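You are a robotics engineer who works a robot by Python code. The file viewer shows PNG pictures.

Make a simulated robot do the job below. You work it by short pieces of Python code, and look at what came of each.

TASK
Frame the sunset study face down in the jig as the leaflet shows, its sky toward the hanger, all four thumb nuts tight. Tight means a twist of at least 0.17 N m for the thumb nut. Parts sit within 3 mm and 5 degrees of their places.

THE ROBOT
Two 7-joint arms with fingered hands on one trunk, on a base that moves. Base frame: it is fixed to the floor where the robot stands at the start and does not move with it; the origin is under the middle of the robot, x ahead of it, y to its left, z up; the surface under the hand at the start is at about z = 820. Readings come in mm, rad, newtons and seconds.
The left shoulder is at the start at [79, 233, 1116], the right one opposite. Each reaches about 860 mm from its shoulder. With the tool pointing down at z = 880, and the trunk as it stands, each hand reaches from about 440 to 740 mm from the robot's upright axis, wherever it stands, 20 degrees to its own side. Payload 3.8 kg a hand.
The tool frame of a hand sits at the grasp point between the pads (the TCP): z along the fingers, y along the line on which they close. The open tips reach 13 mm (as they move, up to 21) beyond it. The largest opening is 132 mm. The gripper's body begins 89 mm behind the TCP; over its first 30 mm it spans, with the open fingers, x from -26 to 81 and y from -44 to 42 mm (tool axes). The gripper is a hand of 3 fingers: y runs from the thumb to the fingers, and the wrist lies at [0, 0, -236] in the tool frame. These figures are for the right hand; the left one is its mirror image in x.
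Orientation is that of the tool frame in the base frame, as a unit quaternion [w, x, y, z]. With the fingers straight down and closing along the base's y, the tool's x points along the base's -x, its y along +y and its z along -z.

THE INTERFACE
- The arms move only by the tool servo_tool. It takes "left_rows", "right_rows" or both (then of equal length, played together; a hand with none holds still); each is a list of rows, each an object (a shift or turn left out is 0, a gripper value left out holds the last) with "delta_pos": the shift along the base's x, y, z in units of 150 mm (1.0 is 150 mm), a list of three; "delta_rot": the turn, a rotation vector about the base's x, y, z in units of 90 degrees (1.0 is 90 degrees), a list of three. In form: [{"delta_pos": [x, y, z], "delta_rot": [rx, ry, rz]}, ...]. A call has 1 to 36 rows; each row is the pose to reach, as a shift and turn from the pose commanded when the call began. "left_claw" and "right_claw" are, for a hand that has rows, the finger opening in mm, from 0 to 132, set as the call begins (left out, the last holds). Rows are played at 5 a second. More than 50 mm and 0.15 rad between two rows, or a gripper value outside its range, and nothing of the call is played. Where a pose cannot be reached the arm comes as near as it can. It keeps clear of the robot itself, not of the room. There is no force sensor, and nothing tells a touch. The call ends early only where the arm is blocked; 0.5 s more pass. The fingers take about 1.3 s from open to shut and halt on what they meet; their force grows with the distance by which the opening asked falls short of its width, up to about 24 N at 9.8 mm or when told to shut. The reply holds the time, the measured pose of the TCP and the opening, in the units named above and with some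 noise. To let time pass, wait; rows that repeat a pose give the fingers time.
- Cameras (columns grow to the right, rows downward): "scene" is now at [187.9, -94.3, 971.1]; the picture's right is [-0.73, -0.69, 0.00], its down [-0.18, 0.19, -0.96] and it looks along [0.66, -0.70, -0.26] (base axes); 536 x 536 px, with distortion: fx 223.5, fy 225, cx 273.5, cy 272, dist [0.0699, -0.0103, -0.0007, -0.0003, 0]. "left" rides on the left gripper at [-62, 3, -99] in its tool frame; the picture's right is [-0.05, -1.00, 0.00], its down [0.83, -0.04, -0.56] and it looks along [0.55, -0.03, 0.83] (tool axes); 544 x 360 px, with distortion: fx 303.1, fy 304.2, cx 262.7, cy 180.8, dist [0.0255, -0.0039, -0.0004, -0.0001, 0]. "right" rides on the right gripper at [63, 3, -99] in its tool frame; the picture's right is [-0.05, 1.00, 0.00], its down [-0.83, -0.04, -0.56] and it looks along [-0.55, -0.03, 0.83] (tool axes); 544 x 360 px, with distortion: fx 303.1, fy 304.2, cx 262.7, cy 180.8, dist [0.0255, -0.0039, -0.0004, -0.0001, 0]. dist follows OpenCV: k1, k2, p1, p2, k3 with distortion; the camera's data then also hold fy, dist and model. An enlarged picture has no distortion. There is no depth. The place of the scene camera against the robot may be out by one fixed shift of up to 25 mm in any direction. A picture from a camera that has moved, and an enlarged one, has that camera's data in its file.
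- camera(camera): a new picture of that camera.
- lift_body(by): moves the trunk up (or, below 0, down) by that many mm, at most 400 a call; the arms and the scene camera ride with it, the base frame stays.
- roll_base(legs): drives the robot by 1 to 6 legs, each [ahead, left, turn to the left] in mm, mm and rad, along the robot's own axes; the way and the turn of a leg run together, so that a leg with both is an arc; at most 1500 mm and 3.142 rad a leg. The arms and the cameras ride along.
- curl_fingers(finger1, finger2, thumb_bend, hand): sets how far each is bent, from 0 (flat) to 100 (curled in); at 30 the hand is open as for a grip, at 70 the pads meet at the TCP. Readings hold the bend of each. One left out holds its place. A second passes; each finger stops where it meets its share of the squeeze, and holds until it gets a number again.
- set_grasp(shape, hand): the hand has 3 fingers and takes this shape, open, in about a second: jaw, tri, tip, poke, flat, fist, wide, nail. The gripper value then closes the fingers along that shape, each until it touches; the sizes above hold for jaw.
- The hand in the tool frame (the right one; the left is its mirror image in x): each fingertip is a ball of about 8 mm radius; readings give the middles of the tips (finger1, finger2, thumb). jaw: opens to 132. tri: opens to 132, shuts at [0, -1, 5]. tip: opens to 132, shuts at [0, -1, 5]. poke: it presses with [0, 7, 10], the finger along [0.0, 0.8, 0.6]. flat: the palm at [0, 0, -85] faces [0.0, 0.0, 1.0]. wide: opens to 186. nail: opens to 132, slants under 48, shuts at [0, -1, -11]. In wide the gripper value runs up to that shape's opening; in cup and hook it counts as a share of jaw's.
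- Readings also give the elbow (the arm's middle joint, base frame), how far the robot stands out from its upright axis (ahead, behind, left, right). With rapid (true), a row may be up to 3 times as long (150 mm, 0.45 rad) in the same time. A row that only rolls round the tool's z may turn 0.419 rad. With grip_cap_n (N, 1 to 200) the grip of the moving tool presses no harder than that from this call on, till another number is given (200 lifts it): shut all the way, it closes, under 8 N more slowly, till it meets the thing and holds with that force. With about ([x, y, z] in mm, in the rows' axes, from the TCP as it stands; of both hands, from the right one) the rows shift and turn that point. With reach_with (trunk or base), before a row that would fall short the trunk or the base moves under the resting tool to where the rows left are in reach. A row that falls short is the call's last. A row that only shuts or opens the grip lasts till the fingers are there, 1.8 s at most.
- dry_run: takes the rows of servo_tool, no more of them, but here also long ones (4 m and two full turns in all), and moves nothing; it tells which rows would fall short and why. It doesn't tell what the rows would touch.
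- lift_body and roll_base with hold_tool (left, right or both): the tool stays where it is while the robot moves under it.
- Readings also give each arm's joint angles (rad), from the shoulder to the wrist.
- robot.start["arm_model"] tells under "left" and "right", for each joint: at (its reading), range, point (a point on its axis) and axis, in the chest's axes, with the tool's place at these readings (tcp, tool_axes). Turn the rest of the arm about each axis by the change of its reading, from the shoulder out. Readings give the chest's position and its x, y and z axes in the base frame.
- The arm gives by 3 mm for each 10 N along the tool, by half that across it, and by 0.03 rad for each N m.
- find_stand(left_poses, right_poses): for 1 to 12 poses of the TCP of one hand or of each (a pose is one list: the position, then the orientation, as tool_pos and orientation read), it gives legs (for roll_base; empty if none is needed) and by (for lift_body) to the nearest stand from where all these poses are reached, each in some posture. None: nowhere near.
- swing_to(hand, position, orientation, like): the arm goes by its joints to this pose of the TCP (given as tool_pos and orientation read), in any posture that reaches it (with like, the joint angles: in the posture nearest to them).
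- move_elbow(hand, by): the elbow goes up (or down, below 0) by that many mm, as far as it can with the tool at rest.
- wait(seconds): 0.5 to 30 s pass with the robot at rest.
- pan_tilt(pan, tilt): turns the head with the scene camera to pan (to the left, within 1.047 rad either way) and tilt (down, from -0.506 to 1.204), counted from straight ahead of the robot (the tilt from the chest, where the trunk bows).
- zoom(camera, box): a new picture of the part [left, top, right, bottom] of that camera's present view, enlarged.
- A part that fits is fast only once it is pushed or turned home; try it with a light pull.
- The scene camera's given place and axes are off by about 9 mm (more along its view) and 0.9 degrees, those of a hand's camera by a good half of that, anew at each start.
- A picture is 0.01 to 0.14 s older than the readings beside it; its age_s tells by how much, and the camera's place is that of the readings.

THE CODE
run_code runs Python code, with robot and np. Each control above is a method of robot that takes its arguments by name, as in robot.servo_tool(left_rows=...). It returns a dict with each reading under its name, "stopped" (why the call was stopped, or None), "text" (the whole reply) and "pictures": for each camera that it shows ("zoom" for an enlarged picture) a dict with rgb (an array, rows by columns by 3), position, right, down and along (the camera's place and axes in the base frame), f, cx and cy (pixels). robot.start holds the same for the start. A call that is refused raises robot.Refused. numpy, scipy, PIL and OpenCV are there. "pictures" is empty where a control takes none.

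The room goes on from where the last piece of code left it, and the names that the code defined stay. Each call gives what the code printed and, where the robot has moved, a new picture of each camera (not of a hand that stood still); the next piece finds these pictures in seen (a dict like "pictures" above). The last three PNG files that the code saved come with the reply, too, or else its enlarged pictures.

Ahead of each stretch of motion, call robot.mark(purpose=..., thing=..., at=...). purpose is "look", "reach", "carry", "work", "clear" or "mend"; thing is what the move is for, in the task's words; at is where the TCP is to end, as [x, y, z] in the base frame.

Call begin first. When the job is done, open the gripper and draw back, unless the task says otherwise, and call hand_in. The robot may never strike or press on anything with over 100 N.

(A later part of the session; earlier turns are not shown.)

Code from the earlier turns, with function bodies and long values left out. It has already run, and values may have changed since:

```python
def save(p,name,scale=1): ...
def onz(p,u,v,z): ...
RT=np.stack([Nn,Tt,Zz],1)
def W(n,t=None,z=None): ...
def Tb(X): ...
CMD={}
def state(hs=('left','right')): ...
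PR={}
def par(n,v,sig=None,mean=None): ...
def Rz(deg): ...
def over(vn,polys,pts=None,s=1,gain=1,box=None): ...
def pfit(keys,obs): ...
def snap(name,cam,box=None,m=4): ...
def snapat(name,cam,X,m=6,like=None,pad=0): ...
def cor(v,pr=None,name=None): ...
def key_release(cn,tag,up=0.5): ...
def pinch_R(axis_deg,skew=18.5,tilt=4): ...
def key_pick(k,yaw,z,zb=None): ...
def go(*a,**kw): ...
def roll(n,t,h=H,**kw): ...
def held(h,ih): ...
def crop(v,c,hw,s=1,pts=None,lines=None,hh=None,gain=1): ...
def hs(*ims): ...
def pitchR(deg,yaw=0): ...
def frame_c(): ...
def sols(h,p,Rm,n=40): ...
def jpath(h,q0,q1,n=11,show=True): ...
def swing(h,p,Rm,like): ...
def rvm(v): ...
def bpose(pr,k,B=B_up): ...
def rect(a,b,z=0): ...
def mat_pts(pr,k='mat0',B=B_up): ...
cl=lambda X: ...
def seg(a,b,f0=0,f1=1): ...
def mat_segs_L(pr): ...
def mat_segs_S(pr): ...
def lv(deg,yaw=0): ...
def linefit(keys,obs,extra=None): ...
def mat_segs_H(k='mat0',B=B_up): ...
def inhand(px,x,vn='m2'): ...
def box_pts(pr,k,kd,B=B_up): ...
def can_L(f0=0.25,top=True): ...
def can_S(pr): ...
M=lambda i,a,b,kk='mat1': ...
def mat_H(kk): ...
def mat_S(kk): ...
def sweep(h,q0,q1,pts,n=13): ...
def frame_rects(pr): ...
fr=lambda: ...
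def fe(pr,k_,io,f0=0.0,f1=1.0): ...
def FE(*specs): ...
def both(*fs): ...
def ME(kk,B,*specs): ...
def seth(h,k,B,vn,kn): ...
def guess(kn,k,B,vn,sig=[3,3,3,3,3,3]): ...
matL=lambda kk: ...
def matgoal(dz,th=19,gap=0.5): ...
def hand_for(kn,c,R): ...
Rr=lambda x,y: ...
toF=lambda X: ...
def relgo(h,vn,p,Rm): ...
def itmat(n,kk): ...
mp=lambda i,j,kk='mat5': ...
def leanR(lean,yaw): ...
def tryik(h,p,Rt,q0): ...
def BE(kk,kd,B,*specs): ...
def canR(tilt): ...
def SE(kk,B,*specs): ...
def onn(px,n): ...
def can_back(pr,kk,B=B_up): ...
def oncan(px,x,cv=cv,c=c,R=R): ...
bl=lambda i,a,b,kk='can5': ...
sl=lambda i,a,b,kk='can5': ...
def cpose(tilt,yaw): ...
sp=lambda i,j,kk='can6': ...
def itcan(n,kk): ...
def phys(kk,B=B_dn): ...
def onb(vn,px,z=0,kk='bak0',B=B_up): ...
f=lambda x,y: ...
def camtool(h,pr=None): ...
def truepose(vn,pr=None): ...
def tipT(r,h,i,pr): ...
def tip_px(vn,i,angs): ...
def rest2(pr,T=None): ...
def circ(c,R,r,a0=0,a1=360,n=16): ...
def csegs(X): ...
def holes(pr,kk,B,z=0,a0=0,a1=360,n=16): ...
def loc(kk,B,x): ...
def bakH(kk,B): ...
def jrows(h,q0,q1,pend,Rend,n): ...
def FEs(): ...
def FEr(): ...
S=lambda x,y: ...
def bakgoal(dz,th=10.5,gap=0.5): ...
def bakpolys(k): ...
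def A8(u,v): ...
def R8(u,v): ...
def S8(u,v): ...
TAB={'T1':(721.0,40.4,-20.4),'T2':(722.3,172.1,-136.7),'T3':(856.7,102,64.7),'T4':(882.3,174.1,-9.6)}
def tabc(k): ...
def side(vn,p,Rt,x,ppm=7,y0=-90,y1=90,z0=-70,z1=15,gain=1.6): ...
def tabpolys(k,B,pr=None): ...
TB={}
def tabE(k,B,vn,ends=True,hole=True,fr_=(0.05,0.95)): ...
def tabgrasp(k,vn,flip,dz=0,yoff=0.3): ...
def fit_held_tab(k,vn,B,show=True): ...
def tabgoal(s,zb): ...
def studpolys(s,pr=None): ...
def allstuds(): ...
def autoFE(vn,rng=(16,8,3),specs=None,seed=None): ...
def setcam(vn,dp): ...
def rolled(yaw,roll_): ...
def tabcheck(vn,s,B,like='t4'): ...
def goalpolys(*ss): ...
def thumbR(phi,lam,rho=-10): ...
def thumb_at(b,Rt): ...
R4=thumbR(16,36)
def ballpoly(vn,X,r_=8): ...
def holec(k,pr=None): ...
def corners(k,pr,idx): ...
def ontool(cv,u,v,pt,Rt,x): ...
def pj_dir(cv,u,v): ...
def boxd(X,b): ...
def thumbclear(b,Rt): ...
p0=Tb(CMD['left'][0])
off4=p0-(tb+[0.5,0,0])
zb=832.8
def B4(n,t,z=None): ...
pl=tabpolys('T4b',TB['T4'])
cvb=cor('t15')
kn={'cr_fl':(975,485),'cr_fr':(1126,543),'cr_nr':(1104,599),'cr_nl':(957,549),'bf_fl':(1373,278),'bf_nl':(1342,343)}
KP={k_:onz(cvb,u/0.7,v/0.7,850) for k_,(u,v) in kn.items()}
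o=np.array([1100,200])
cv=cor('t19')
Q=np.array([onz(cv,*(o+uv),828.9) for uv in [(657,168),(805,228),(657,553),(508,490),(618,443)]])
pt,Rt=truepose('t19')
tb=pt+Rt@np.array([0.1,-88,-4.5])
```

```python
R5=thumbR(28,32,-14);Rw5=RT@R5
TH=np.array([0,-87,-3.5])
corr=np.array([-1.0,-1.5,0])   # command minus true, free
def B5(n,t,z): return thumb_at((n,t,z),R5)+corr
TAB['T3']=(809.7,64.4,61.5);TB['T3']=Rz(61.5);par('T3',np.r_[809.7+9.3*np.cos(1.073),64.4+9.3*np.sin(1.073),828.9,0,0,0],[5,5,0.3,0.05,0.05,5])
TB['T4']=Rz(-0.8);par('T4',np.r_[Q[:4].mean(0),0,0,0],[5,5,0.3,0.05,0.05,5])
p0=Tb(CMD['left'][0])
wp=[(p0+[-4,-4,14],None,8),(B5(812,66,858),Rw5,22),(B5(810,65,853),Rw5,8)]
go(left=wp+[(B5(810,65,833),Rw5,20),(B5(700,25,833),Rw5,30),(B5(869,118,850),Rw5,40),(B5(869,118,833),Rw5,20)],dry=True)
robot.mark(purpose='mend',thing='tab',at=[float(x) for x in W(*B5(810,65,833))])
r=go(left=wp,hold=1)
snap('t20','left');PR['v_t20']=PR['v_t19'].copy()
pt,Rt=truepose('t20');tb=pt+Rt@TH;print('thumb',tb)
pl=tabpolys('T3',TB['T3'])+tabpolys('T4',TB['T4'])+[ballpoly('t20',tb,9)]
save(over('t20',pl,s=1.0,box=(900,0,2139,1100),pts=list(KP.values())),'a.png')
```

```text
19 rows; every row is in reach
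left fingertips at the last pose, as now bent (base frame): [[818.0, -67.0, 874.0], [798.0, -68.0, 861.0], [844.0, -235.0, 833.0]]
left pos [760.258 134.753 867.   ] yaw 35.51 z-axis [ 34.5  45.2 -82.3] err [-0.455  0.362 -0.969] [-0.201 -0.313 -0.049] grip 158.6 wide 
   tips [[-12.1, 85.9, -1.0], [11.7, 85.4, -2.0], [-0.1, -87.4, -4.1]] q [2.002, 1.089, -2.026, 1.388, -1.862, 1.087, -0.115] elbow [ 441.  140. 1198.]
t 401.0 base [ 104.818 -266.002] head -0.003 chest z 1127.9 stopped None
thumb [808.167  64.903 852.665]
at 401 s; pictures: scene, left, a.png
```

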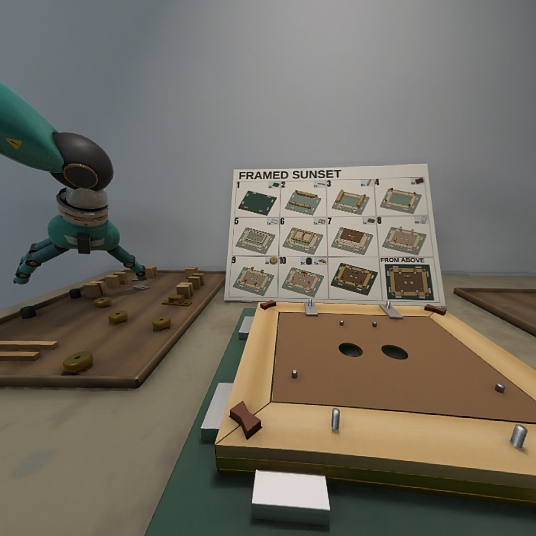

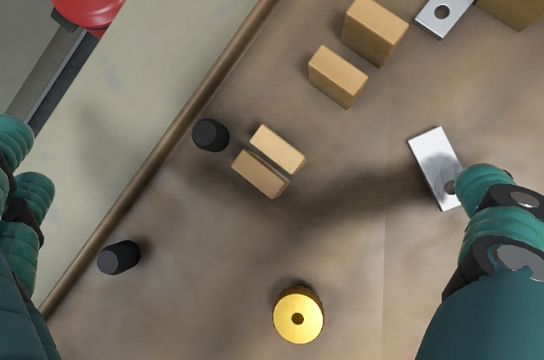

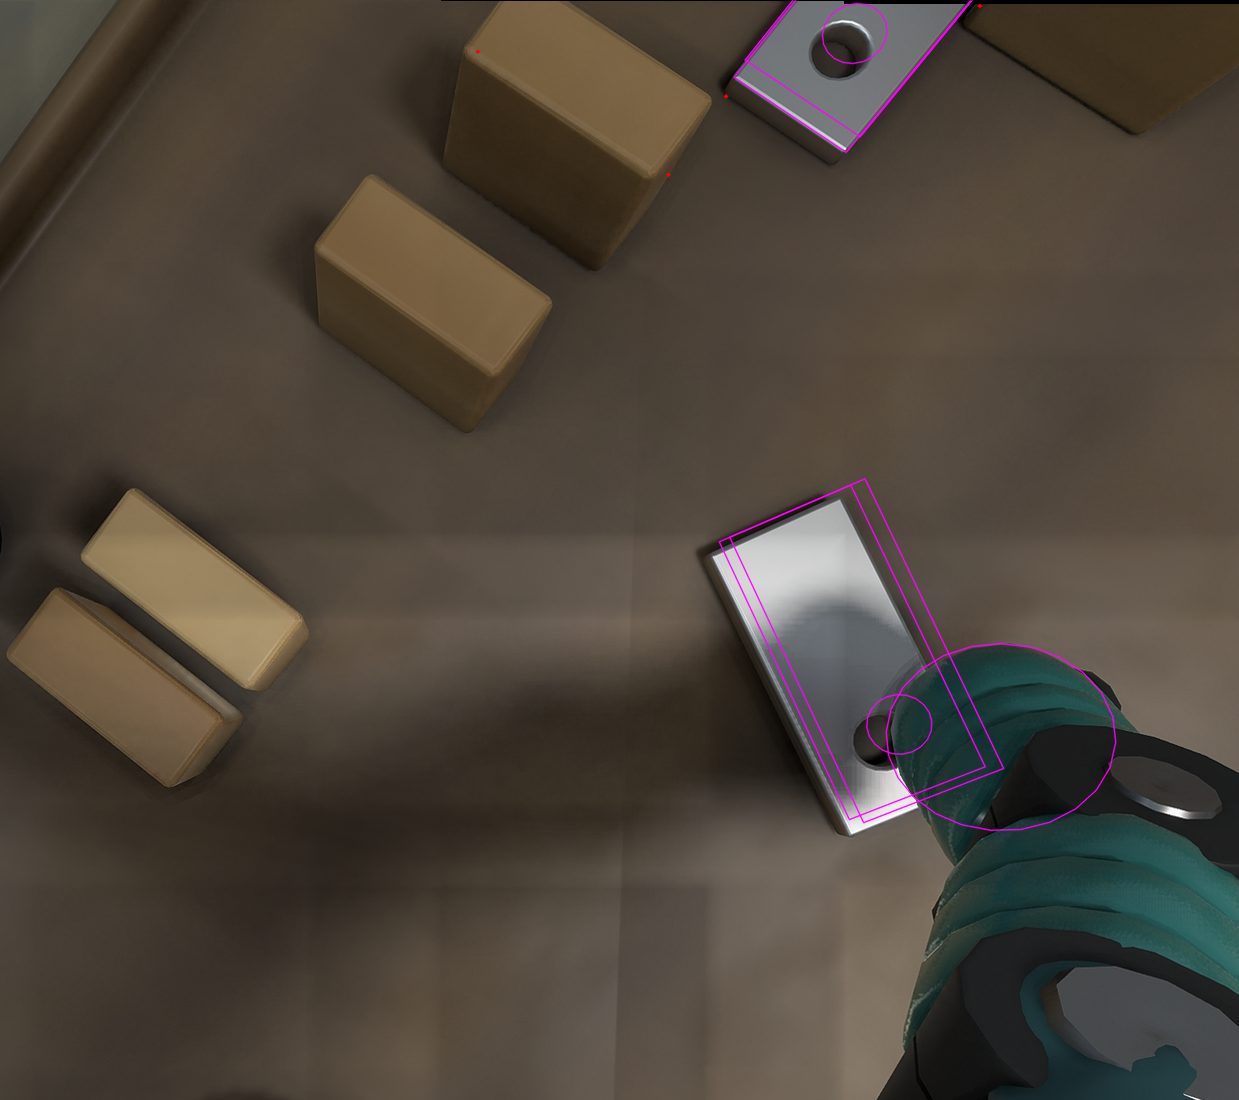

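```python
o=np.array([900,0])
pfit(['v_t20'],[('t20',lambda pr:np.array([KP['cr_fr'],KP['cr_nr'],KP['cr_nl'],holec('T4')]),[o+(712,101),o+(650,179),o+(464,54),o+(841,51)])])
cv=cor('t20');pt,Rt=truepose('t20');tb=pt+Rt@TH;h_=onz(cv,*(o+(886,741)),828.9);print('thumb',tb,'hole',h_)
off5=Tb(CMD['left'][0])-tb
def B5(n,t,z=833.2): return np.array([n,t,z])+off5
r=go(left=[(B5(h_[0]+0.7,h_[1]+0.7,842),None,7),(B5(h_[0]+0.7,h_[1]+0.7),None,3)],quiet=True);state(['left'])
robot.mark(purpose='work',thing='tab',at=[float(x) for x in W(*B5(700,25))])
r=go(left=[(B5(760,40),None,7)])
snap('t21','left',box=(272,50,544,300));PR['v_t21']=PR['v_t20'].copy()
par('T3b',PR['T3']+np.r_[760-809.7,40-64.4,0,0,0,0]);pl=tabpolys('T3b',TB['T3'])
save(over('t21',pl,s=1.0),'a.png')
```

```text
[('v_t20', array([ 0.004,  0.003, -0.006,  1.241,  0.05 , -1.582]))] res [-1.8  2.5  2.8  2.   0.1  3.4 -1.  -8.9]
thumb [809.659  63.934 852.906] hole [808.977  63.197 828.9  ]
left pos [760.54  131.286 849.9  ] yaw 35.62 z-axis [ 35.1  44.8 -82.2] err [-0.191 -3.069  1.637] [-0.507 -0.783  0.025] grip 155.7 wide 
   tips [[-12.1, 85.9, -1.0], [11.7, 85.4, -2.0], [0.3, -88.1, -3.4]] q [1.967, 1.073, -2.025, 1.377, -1.885, 1.058, -0.086] elbow [ 445.  140. 1192.]
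t 402.9 base [ 104.726 -266.042] head -0.003 chest z 1127.9 stopped None
left pos [710.497 109.19  850.4  ] yaw 35.83 z-axis [ 34.7  45.2 -82.2] err [-0.557 -1.268  2.137] [-0.289 -0.56   0.241] grip 157.4 wide 
   tips [[-12.1, 85.9, -1.0], [11.7, 85.4, -2.0], [0.3, -88.1, -3.4]] q [2.019, 1.136, -2.066, 1.637, -1.967, 1.129, 0.108] elbow [ 431.  152. 1212.]
t 405.4 base [ 104.818 -266.002] head -0.003 chest z 1129.1 stopped None
at 405 s; pictures: scene, left, a.png
```

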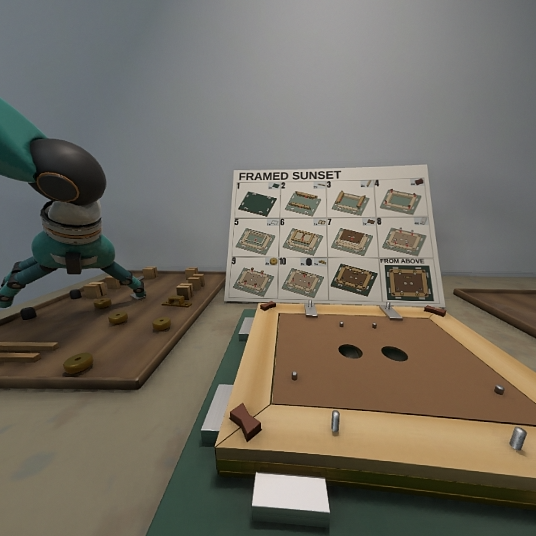

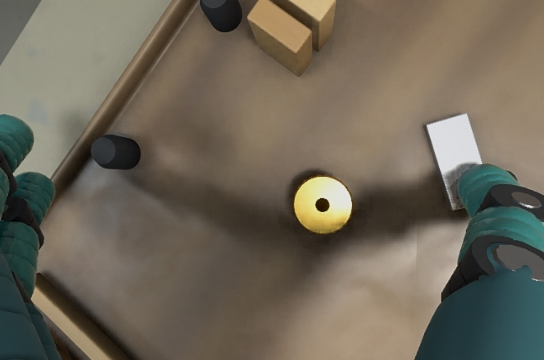

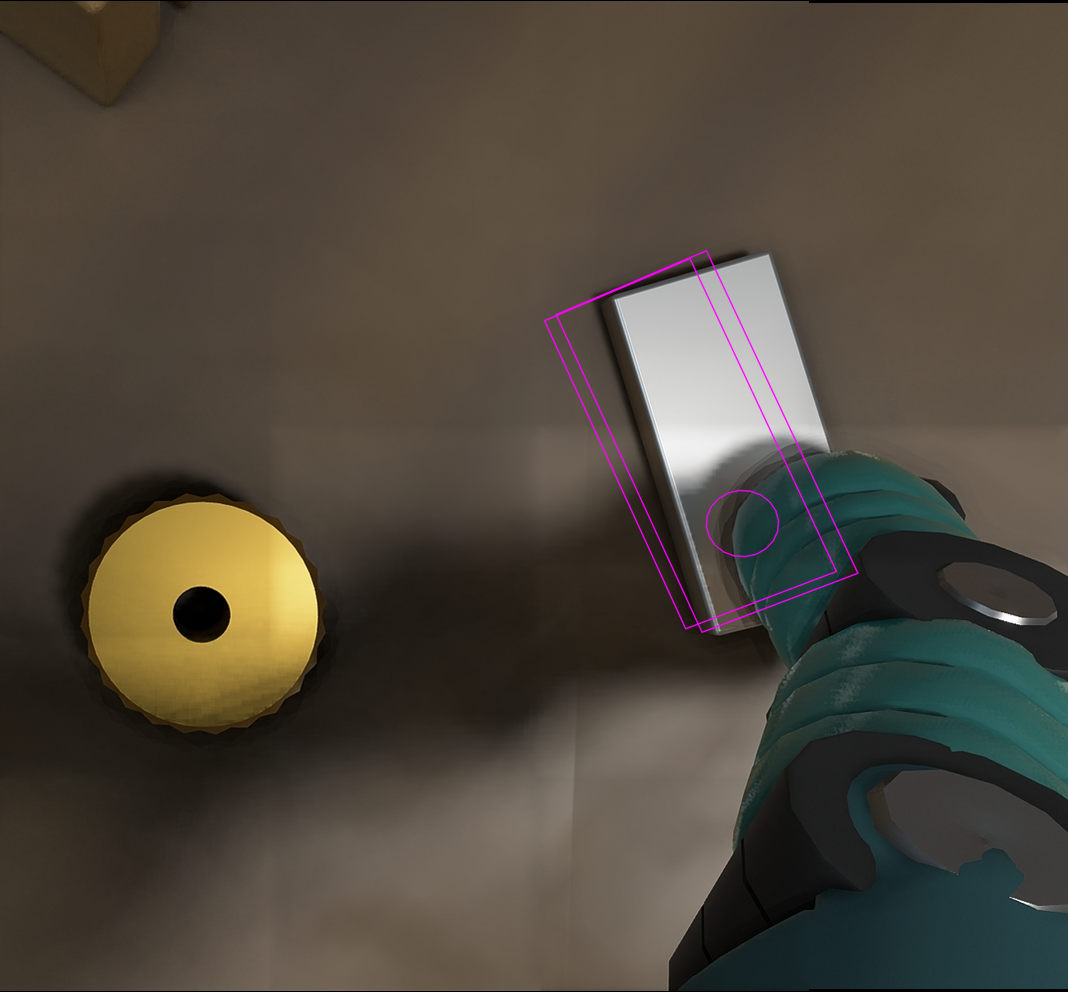

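```python
r=go(left=[(B5(700,27),None,8)],quiet=True);state(['left'])
snap('t22','left',box=(272,50,544,300));PR['v_t22']=PR['v_t20'].copy()
robot.mark(purpose='reach',thing='tab',at=[float(x) for x in W(*B5(869.6,117.4))])
r=go(left=[(B5(700,27,848),None,10),(B5(760,50,872),None,35),(B5(862,108,868),None,40),(B5(869.6,117.4,852),None,10)],hold=1)
snap('t23','left');PR['v_t23']=PR['v_t20'].copy()
pt,Rt=truepose('t23');tb=pt+Rt@TH;print('thumb',tb)
pl=tabpolys('T4',TB['T4'])+[ballpoly('t23',tb,8.6)]
save(over('t23',pl,s=1.0,box=(900,100,2139,1200),pts=list(KP.values())),'a.png')
save(over('t22',[],s=0.7),'b.png')
```

```text
left pos [650.07   95.386 849.9  ] yaw 35.74 z-axis [ 34.8  44.9 -82.3] err [-0.984 -2.072  1.637] [-0.508 -0.638  0.171] grip 157.5 wide 
   tips [[-12.1, 85.9, -1.0], [11.7, 85.4, -2.0], [0.3, -86.8, -3.7]] q [2.028, 1.215, -2.084, 1.894, -2.066, 1.204, 0.288] elbow [ 410.  172. 1220.]
t 407.7 base [ 104.818 -266.002] head -0.003 chest z 1132.9 stopped None
left pos [819.735 187.505 867.1  ] yaw 35.53 z-axis [ 34.3  45.3 -82.3] err [-0.92  -0.353  0.037] [-0.154 -0.165 -0.004] grip 154.4 wide 
   tips [[-12.1, 85.9, -1.0], [11.7, 85.4, -2.0], [-0.6, -86.2, -3.0]] q [1.883, 0.962, -1.963, 0.92, -1.7, 1.0, -0.471] elbow [ 461.  115. 1162.]
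t 410.1 base [ 104.818 -266.002] head -0.003 chest z 1129.6 stopped None
thumb [869.481 117.027 853.423]
at 410 s; pictures: scene, left, a.png, b.png
```

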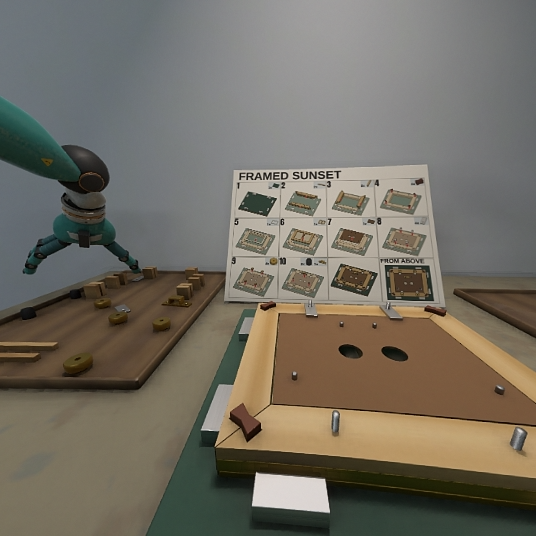

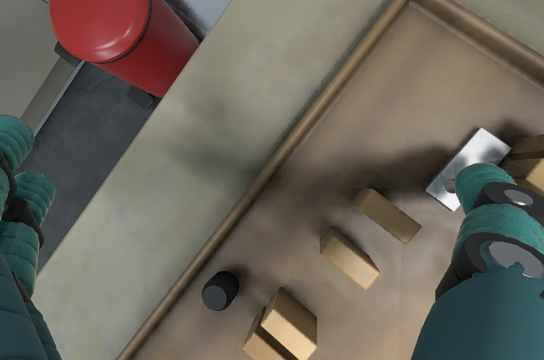

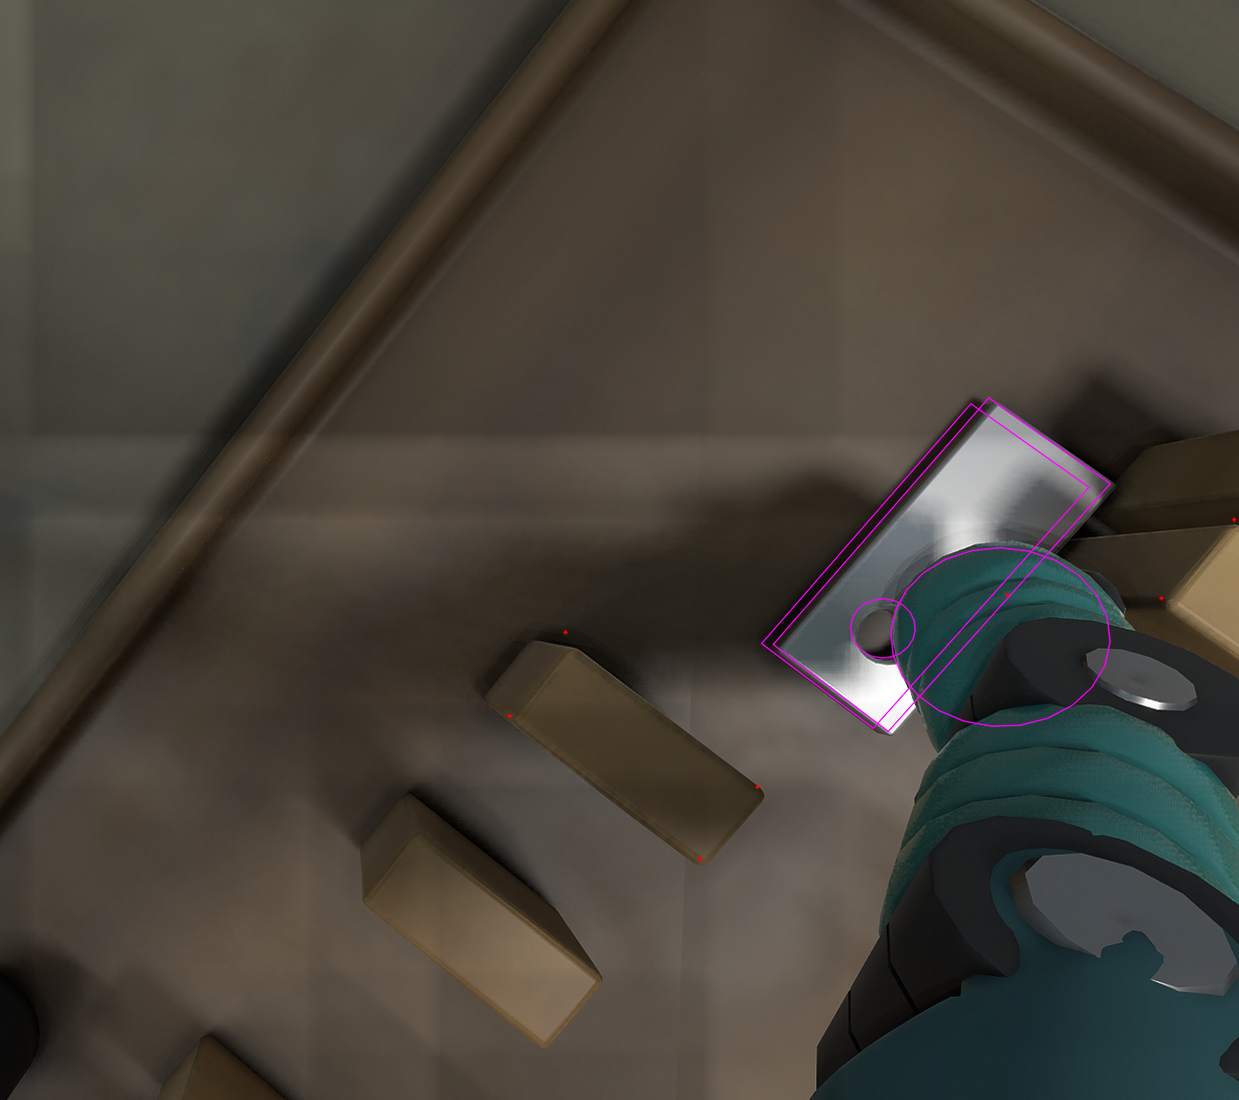

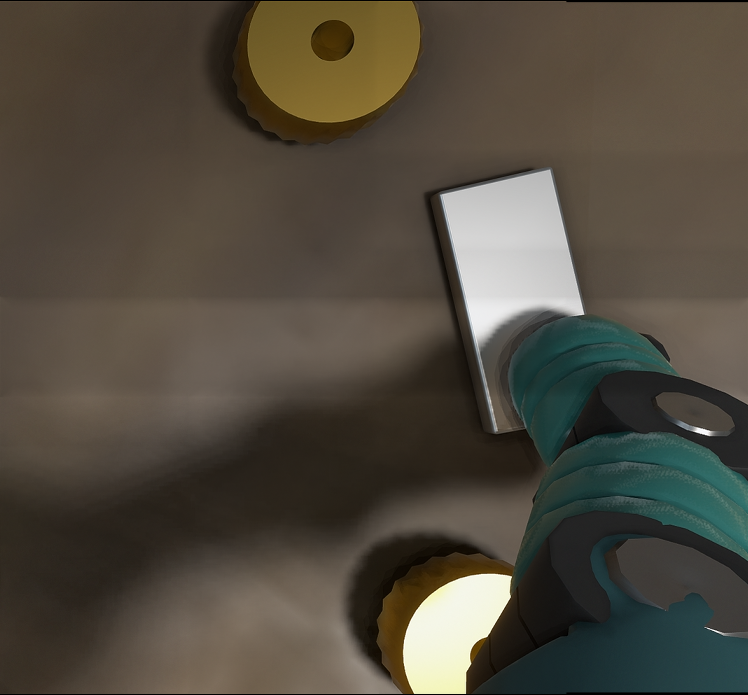

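```python
off5=Tb(CMD['left'][0])-tb
ld=np.array([-0.3,1.8,0])
r=go(left=[(B5(869.3,117.4,842),None,6),(B5(869.3,117.6,838),None,3),(B5(869.3,117.4)+ld,None,3)],quiet=True);state(['left'])
robot.mark(purpose='work',thing='tab',at=[float(x) for x in W(*B5(761,40))])
r=go(left=[(B5(859.5,116.5)+ld,None,4),(B5(853.5,111.5)+ld,None,3.5),(B5(848,101)+ld,None,4)])
snap('t24','left',box=(272,30,544,300));PR['v_t24']=PR['v_t20'].copy()
save(over('t24',[],s=0.9),'a.png')
```

```text
left pos [819.422 189.002 851.2  ] yaw 35.69 z-axis [ 35.4  44.2 -82.4] err [-0.751 -1.029  4.36 ] [-0.965 -1.014  0.112] grip 160.6 wide 
   tips [[-12.1, 85.9, -1.0], [11.7, 85.4, -2.0], [-0.2, -89.5, -5.1]] q [1.848, 0.958, -1.958, 0.908, -1.707, 0.956, -0.456] elbow [ 460.  117. 1156.]
t 411.9 base [ 104.818 -266.002] head -0.003 chest z 1129.3 stopped None
left pos [798.083 174.034 849.2  ] yaw 35.83 z-axis [ 34.8  45.3 -82.1] err [-0.79   0.403  2.36 ] [-0.238 -0.657  0.226] grip 155.8 wide 
   tips [[-12.1, 85.9, -1.0], [11.7, 85.4, -2.0], [0.3, -86.2, -3.1]] q [1.892, 1.011, -1.991, 1.093, -1.782, 0.99, -0.311] elbow [ 453.  127. 1172.]
t 414.3 base [ 104.818 -266.002] head -0.003 chest z 1129.2 stopped None
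at 414 s; pictures: scene, left, a.png
```

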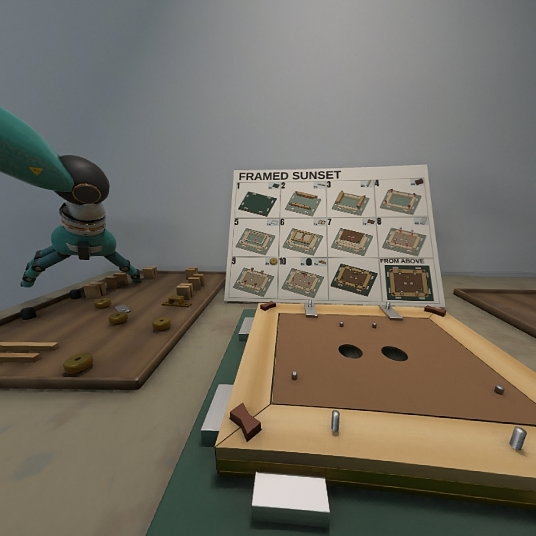

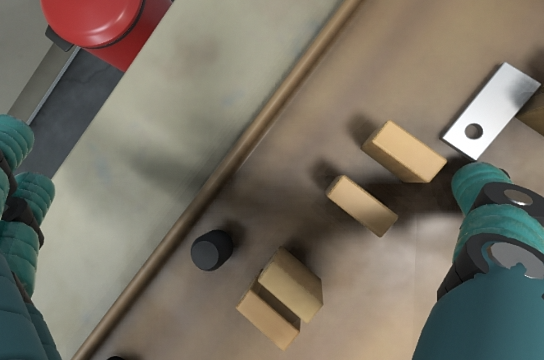

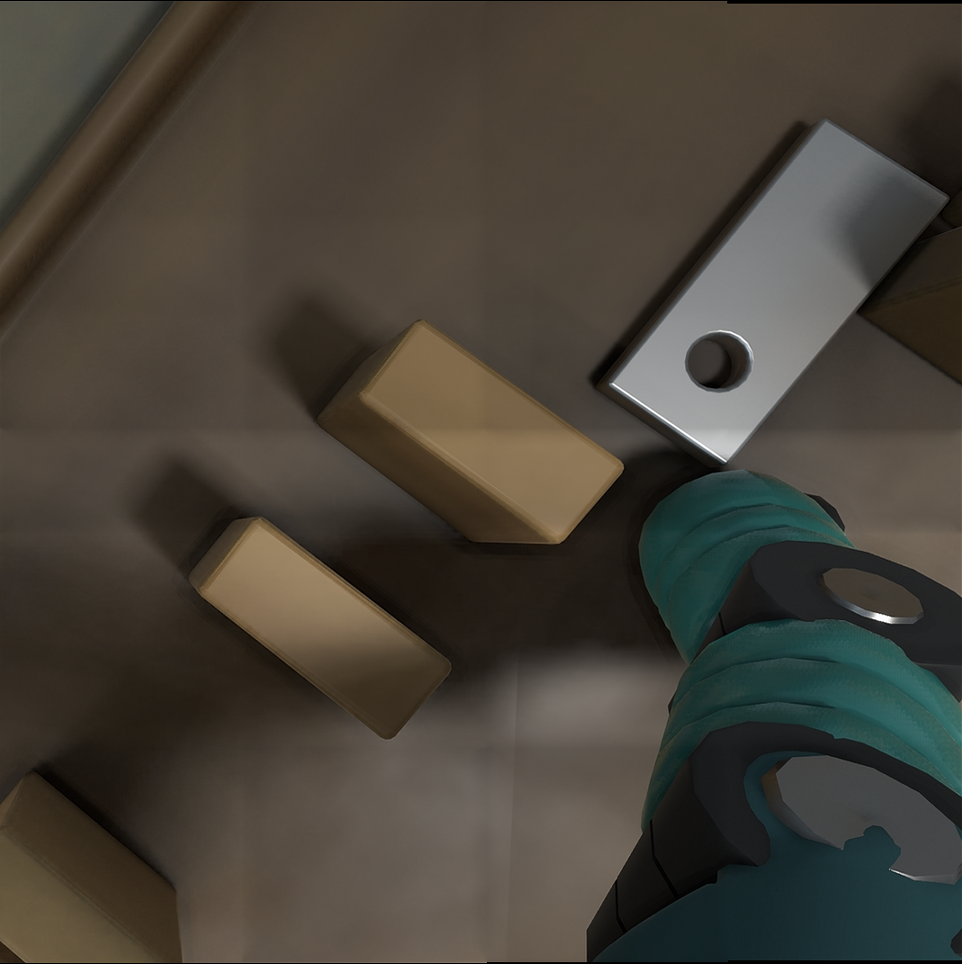

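```python
s_=0.9
pfit(['v_t24'],[('t24',lambda pr:np.array([KP['cr_fr'],KP['cr_nr'],KP['cr_nl']]),[np.array(uv)/s_ for uv in [(624,466),(558,545),(358,396)]])])
cv=cor('t24')
Q=np.array([onz(cv,*(np.array(uv)/s_),828.9) for uv in [(825,120),(949,199),(726,462),(609,384),(719,361)]]);print(Q)
print('B',onz(cv,*(np.array((860,313))/s_),825.5))
pt,Rt=truepose('t24');tb=pt+Rt@np.array([0.3,-86.2,-3.1]);print('thumb',tb,tb+off5-Tb(CMD['left'][0]))
v=snap('t24z','left',box=(480,45,544,135),m=6);save(over('t24z',[],s=2,gain=1.8),'a.png')
save(over('t19',[],s=4,box=(1800,350,2000,620),gain=1.8),'b.png')
save(over('t23',[],s=4,box=(1900,500,2139,720),gain=1.8),'c.png')
```

```text
[('v_t24', array([ 0.   ,  0.001, -0.002,  1.347, -1.909, -0.007]))] res [-1.2 -0.8  2.5 -1.7 -1.1  2.2]
[[893.201 125.071 828.9  ]
 [893.398 109.832 828.9  ]
 [857.683 109.46  828.9  ]
 [857.231 124.53  828.9  ]
 [866.086 117.057 828.9  ]]
B [880.318 107.915 825.5  ]
thumb [848.214 104.401 834.122] [0.514 1.601 0.922]
at 414 s; pictures: a.png, b.png, c.png
```

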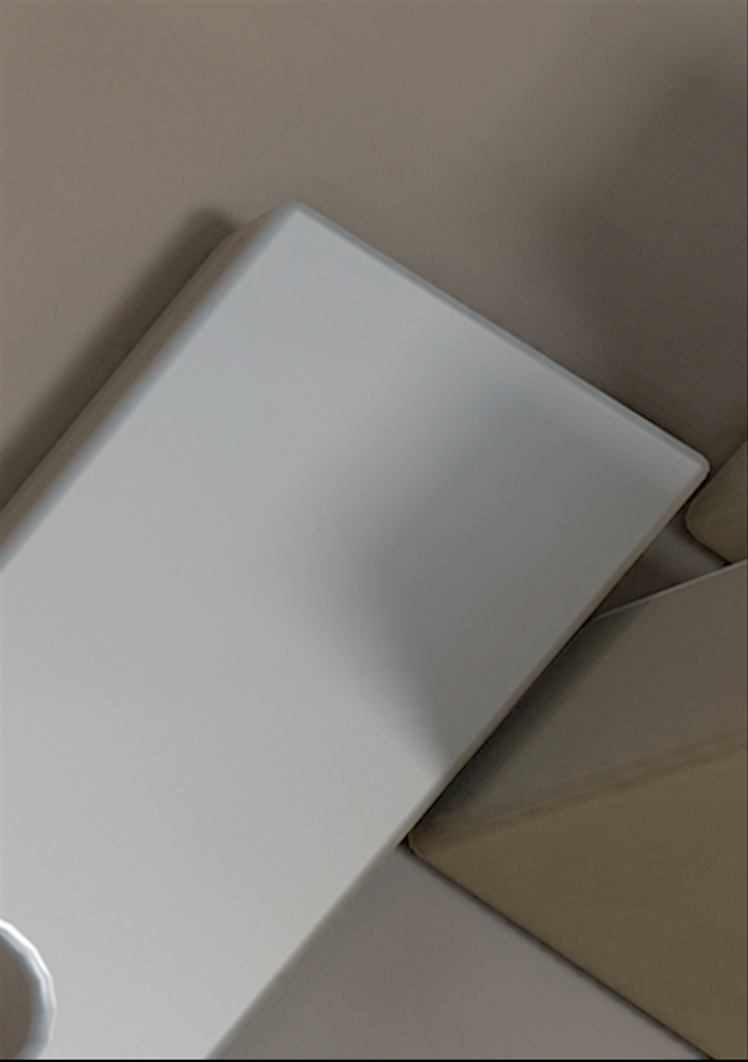

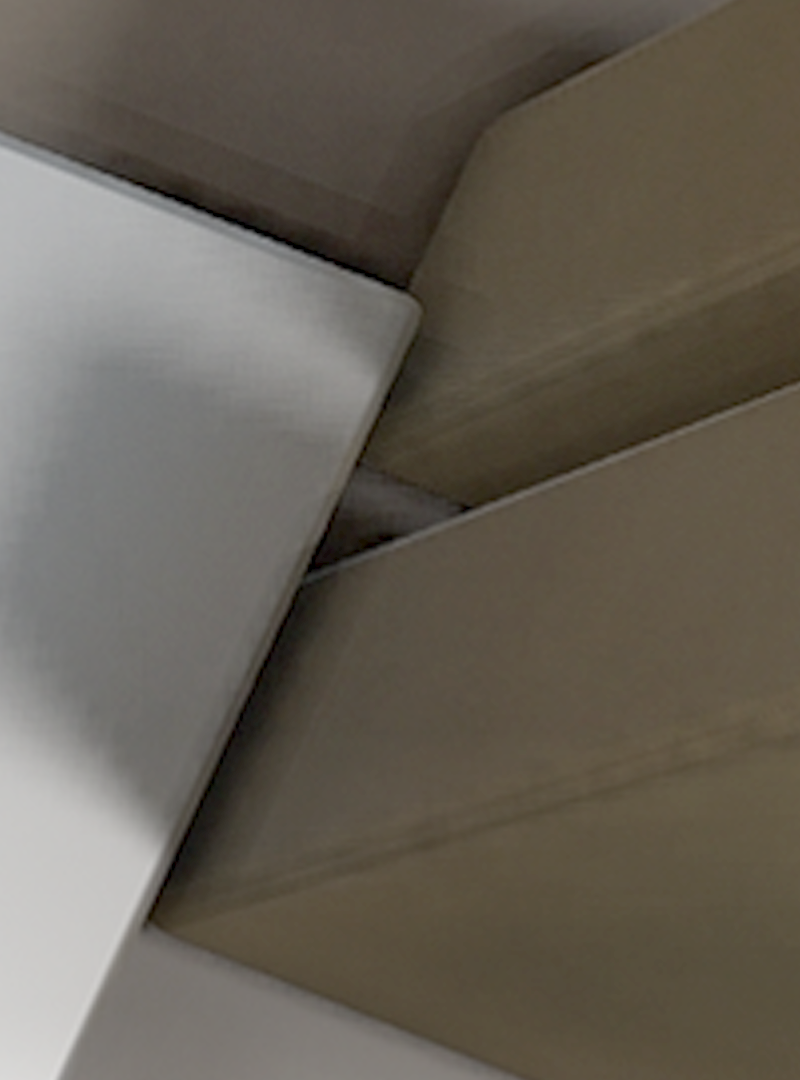

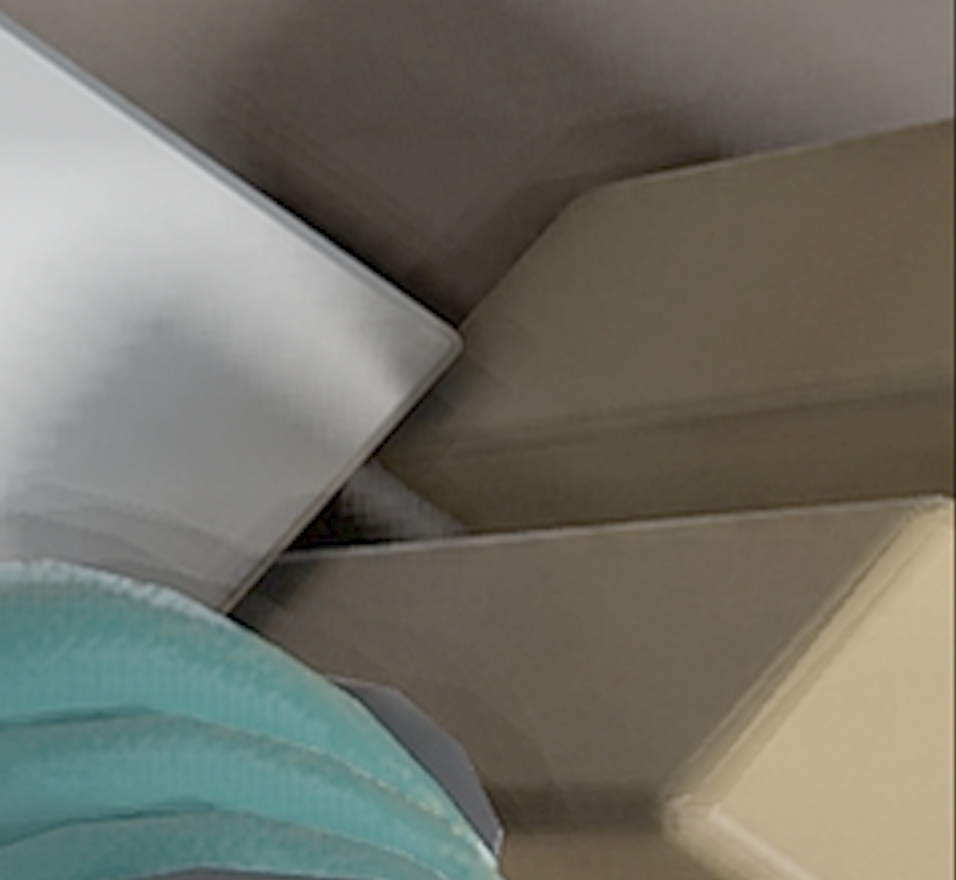

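```python
BLK=[((835,123.2),(845.6,147.8)),((804,123.2),(814.6,147.8)),((880.8,83),(904,108.2)),((752,123),(777,148))]
def thumbclear(b,Rt,z=834.3):
    # links as boxes of rounded section: distal r 8.6, knuckle disc r 8.5 x 19 wide
    pts=[];rad=[]
    for a,b_,r_ in (([0,-87,-3.3],[0,-83,-23],8.8),([0,-83,-23],[0,-63,-49],9.5),([0,-63,-49],[0,-25,-90],11)):
        pts+=list(np.linspace(a,b_,8));rad+=[r_]*8
    for K,r_,hw in (([0,-83,-23],8.6,9.7),([0,-63,-49],10,10.7)):
        for x in (-hw,hw):
            for an in np.radians(np.arange(0,360,20)): pts.append(np.array(K)+[x,r_*np.cos(an),r_*np.sin(an)]);rad.append(0)
    pts.append(np.array([0,-96.5,-1]));rad.append(3)
    X=(np.array(pts)-[0,-87,-3.3])@Rt.T+np.r_[b,z];return [round(float((boxd(X,b_)-np.array(rad)).min()),1) for b_ in BLK[:3:2]]
for prm in ((16,36,-10),(8,39,-8),(12,38,-8),(12,38,-5)):
    Rt_=thumbR(*prm);w_=thumb_at((904,122,834),Rt_)+Rt_@[0,0,-236]
    print(prm,[thumbclear(b,Rt_) for b in [(904,122),(892,124),(880,122),(872,120),(845,111)]],w_.round(),np.linalg.norm(w_-[184,-33,1122]).round(),(thumb_at((904,122,834),Rt_)+Rt_@[12,86,-2]).round())
w_=thumb_at((882.5,174,836),R4)+R4@[0,0,-236];print(np.linalg.norm(w_-[184,-33,1122]))
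```

```text
(16, 36, -10) [[23.0, 0.5], [14.4, 3.6], [8.1, 2.8], [2.5, 2.6], [3.4, 27.1]] [ 754.  126. 1031.] 598.0 [831. 279. 850.]
(8, 39, -8) [[22.2, 3.2], [13.2, 4.1], [6.7, 2.1], [0.6, 3.1], [3.0, 27.1]] [ 745.  154. 1022.] 600.0 [857. 289. 844.]
(12, 38, -8) [[21.9, 2.4], [13.1, 4.4], [7.0, 2.4], [1.0, 2.8], [3.4, 27.1]] [ 747.  144. 1025.] 598.0 [845. 285. 844.]
(12, 38, -5) [[21.4, 3.4], [12.6, 4.1], [6.7, 2.1], [0.7, 2.9], [2.8, 27.1]] [ 746.  156. 1022.] 601.0 [851. 287. 837.]
593.9552759411329
at 414 s; pictures: none, as the robot has not moved
```

```python
R6=thumbR(12,38,-8);Rw6=RT@R6
TB['T4']=Rz(0.8);par('T4',np.r_[Q[:4].mean(0),0,0,0],[5,5,0.3,0.05,0.05,5])
corr=np.array([-0.5,-0.5,0])
def B6(n,t,z): return thumb_at((n,t,z),R6)+corr
p0=Tb(CMD['left'][0])
wp=[(p0+[3,0,16],None,10),(B6(880,122,866),Rw6,25),(B6(904,125,858),Rw6,14),(B6(905,124.5,846),Rw6,8)]
go(left=wp+[(B6(904,122,834),Rw6,8)],dry=True)
robot.mark(purpose='mend',thing='tab',at=[float(x) for x in W(*B6(904,122,834))])
r=go(left=wp,hold=1)
snap('t25','left');PR['v_t25']=PR['v_t24'].copy()
pt,Rt=truepose('t25');tb=pt+Rt@TH;print('thumb',tb)
pl=tabpolys('T4',TB['T4'])+[ballpoly('t25',tb,8.6)]
save(over('t25',pl,s=1.0,box=(900,200,2139,1400),pts=list(KP.values())),'a.png')
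snapat('t25s','scene',[PR['T4'][:3]+[0,0,20]],m=6);PR['v_t25s']=PR['v_b6s'].copy();save(over('t25s',[],s=2,gain=1.5),'b.png')
```

```text
11 rows; every row is in reach
left fingertips at the last pose, as now bent (base frame): [[907.0, -73.0, 859.0], [889.0, -70.0, 845.0], [879.0, -242.0, 834.0]]
left pos [880.184 206.101 852.8  ] yaw 17.03 z-axis [ 56.7  26.5 -78. ] err [-1.098 -1.539 -0.01 ] [ 0.07  -0.022  0.084] grip 159.9 wide 
   tips [[-12.1, 85.9, -1.0], [11.7, 85.4, -2.0], [0.1, -87.9, -3.8]] q [1.717, 0.93, -1.787, 0.632, -1.536, 0.665, -1.044] elbow [ 462.  120. 1120.]
t 416.7 base [ 104.818 -266.002] head -0.003 chest z 1129.4 stopped None
thumb [906.15  123.189 847.431]
at 417 s; pictures: scene, left, a.png, b.png
```

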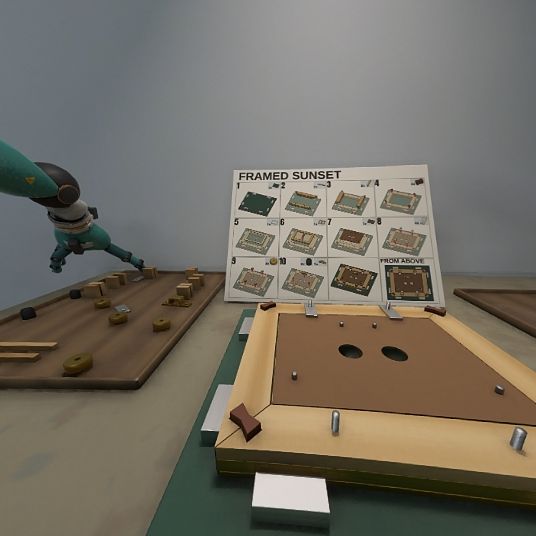

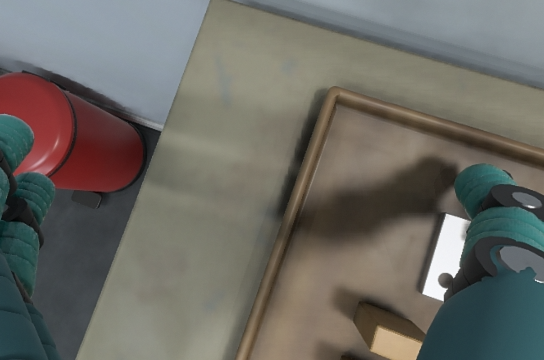

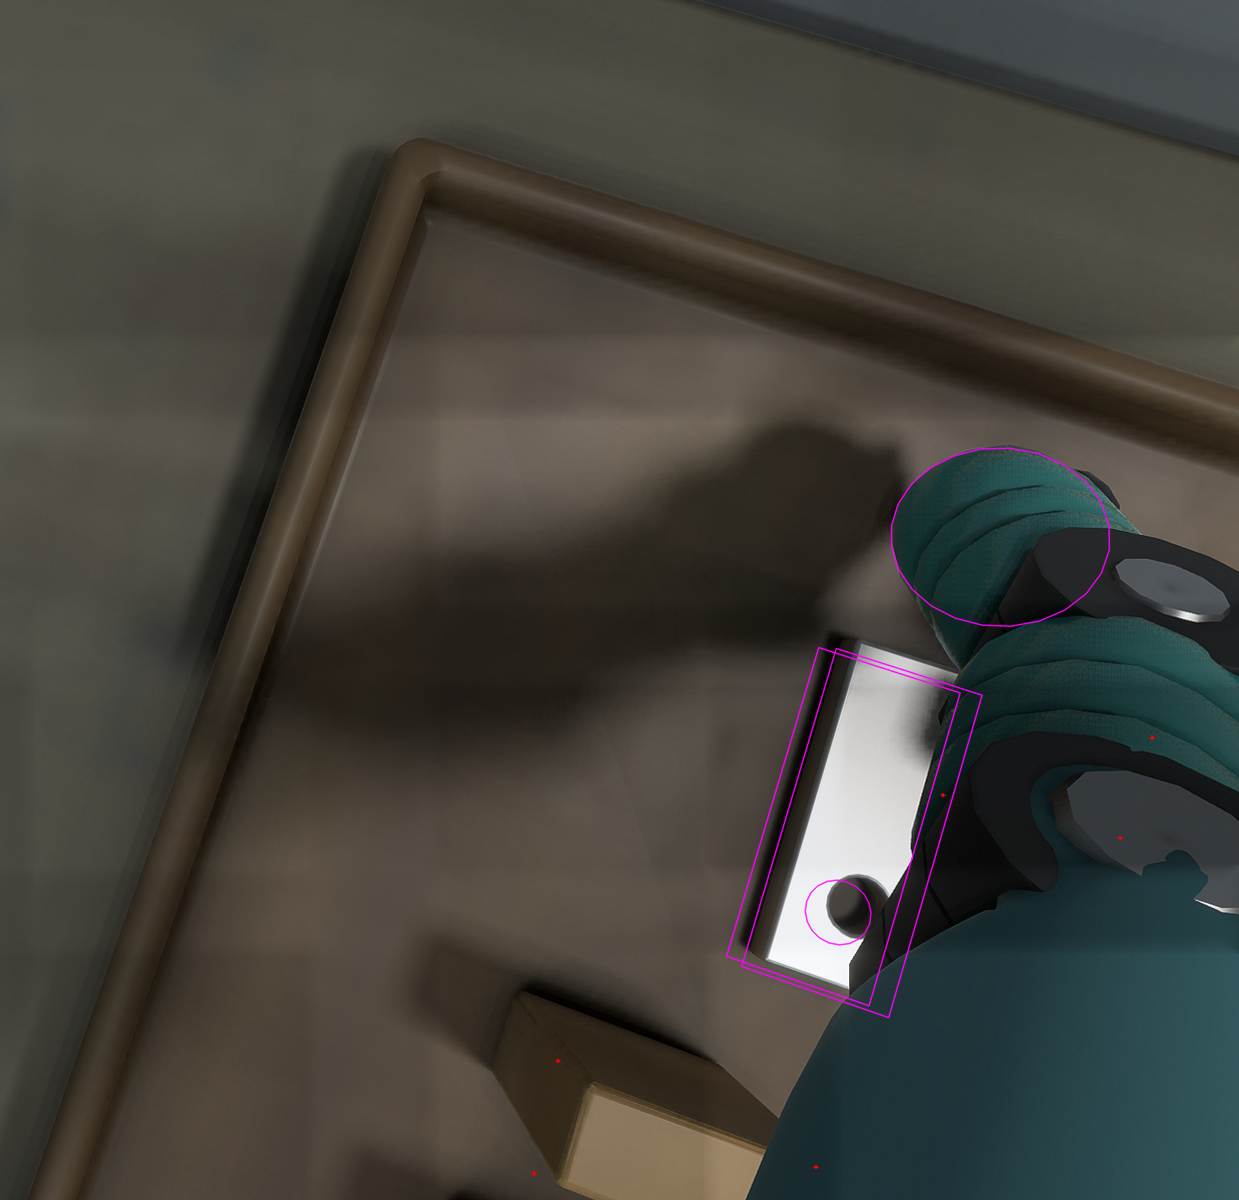

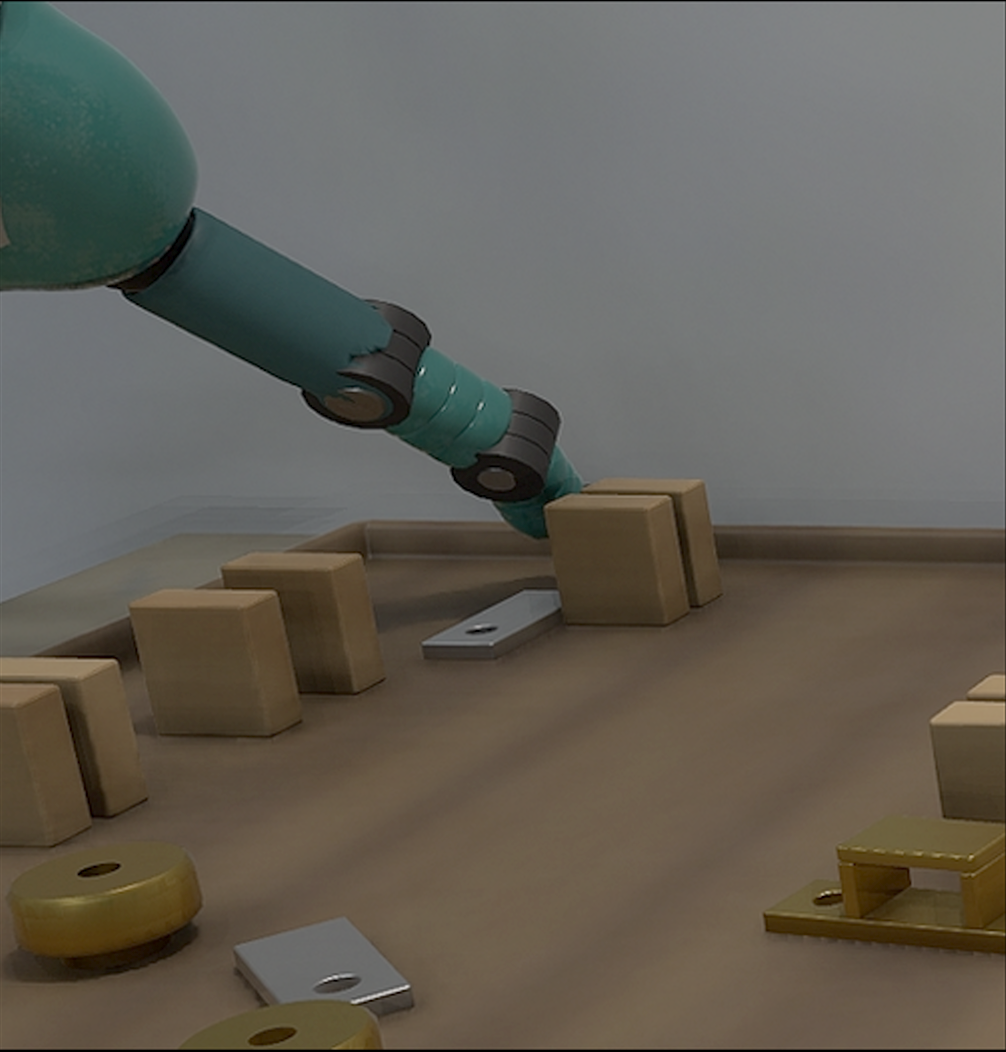

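```python
o=np.array([900,200])
pfit(['v_t25'],[('t25',lambda pr:np.array([holec('T4'),corners('T4',PR,2),corners('T4',PR,3),KP['cr_nl']+[0,0.5,0]]),[o+(860,906),o+(858,641),o+(764,960),o+(558,1183)])])
pt,Rt=truepose('t25');tb=pt+Rt@np.array([0.1,-87.2,-3.5]);print('thumb',tb)
off6=Tb(CMD['left'][0])-tb
def B6(n,t,z=833.7): return np.array([n,t,z])+off6
robot.mark(purpose='work',thing='tab',at=[float(x) for x in W(*B6(880,121))])
r=go(left=[(B6(905,121.7,838),None,5),(B6(903.5,121.3),None,3),(B6(900.5,121.3),None,3),(B6(891.5,124.0),None,3)])
snap('t26','left',box=(330,150,544,360));PR['v_t26']=PR['v_t25'].copy()
save(over('t26',[],s=1.0),'a.png')
snapat('t26s','scene',[PR['T4'][:3]+[0,0,20]],m=6);PR['v_t26s']=PR['v_b6s'].copy();save(over('t26s',[],s=2,gain=1.5),'b.png')
```

```text
[('v_t25', array([-0.   ,  0.005,  0.006, -0.216, -1.519,  2.538]))] res [ 2.6  2.8  0.2 -0.6  1.1  4.6 -3.3 -6. ]
thumb [904.844 123.897 845.145]
left pos [867.815 206.046 842.4  ] yaw 17.10 z-axis [ 56.6  26.3 -78.1] err [-0.124 -1.698  1.035] [-0.1    0.027  0.158] grip 159.9 wide 
   tips [[-12.1, 85.9, -1.0], [11.7, 85.4, -2.0], [0.1, -87.9, -3.8]] q [1.721, 0.984, -1.833, 0.759, -1.607, 0.63, -0.922] elbow [ 451.  134. 1126.]
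t 418.7 base [ 104.818 -266.002] head -0.003 chest z 1129.4 stopped None
at 419 s; pictures: scene, left, a.png, b.png
```

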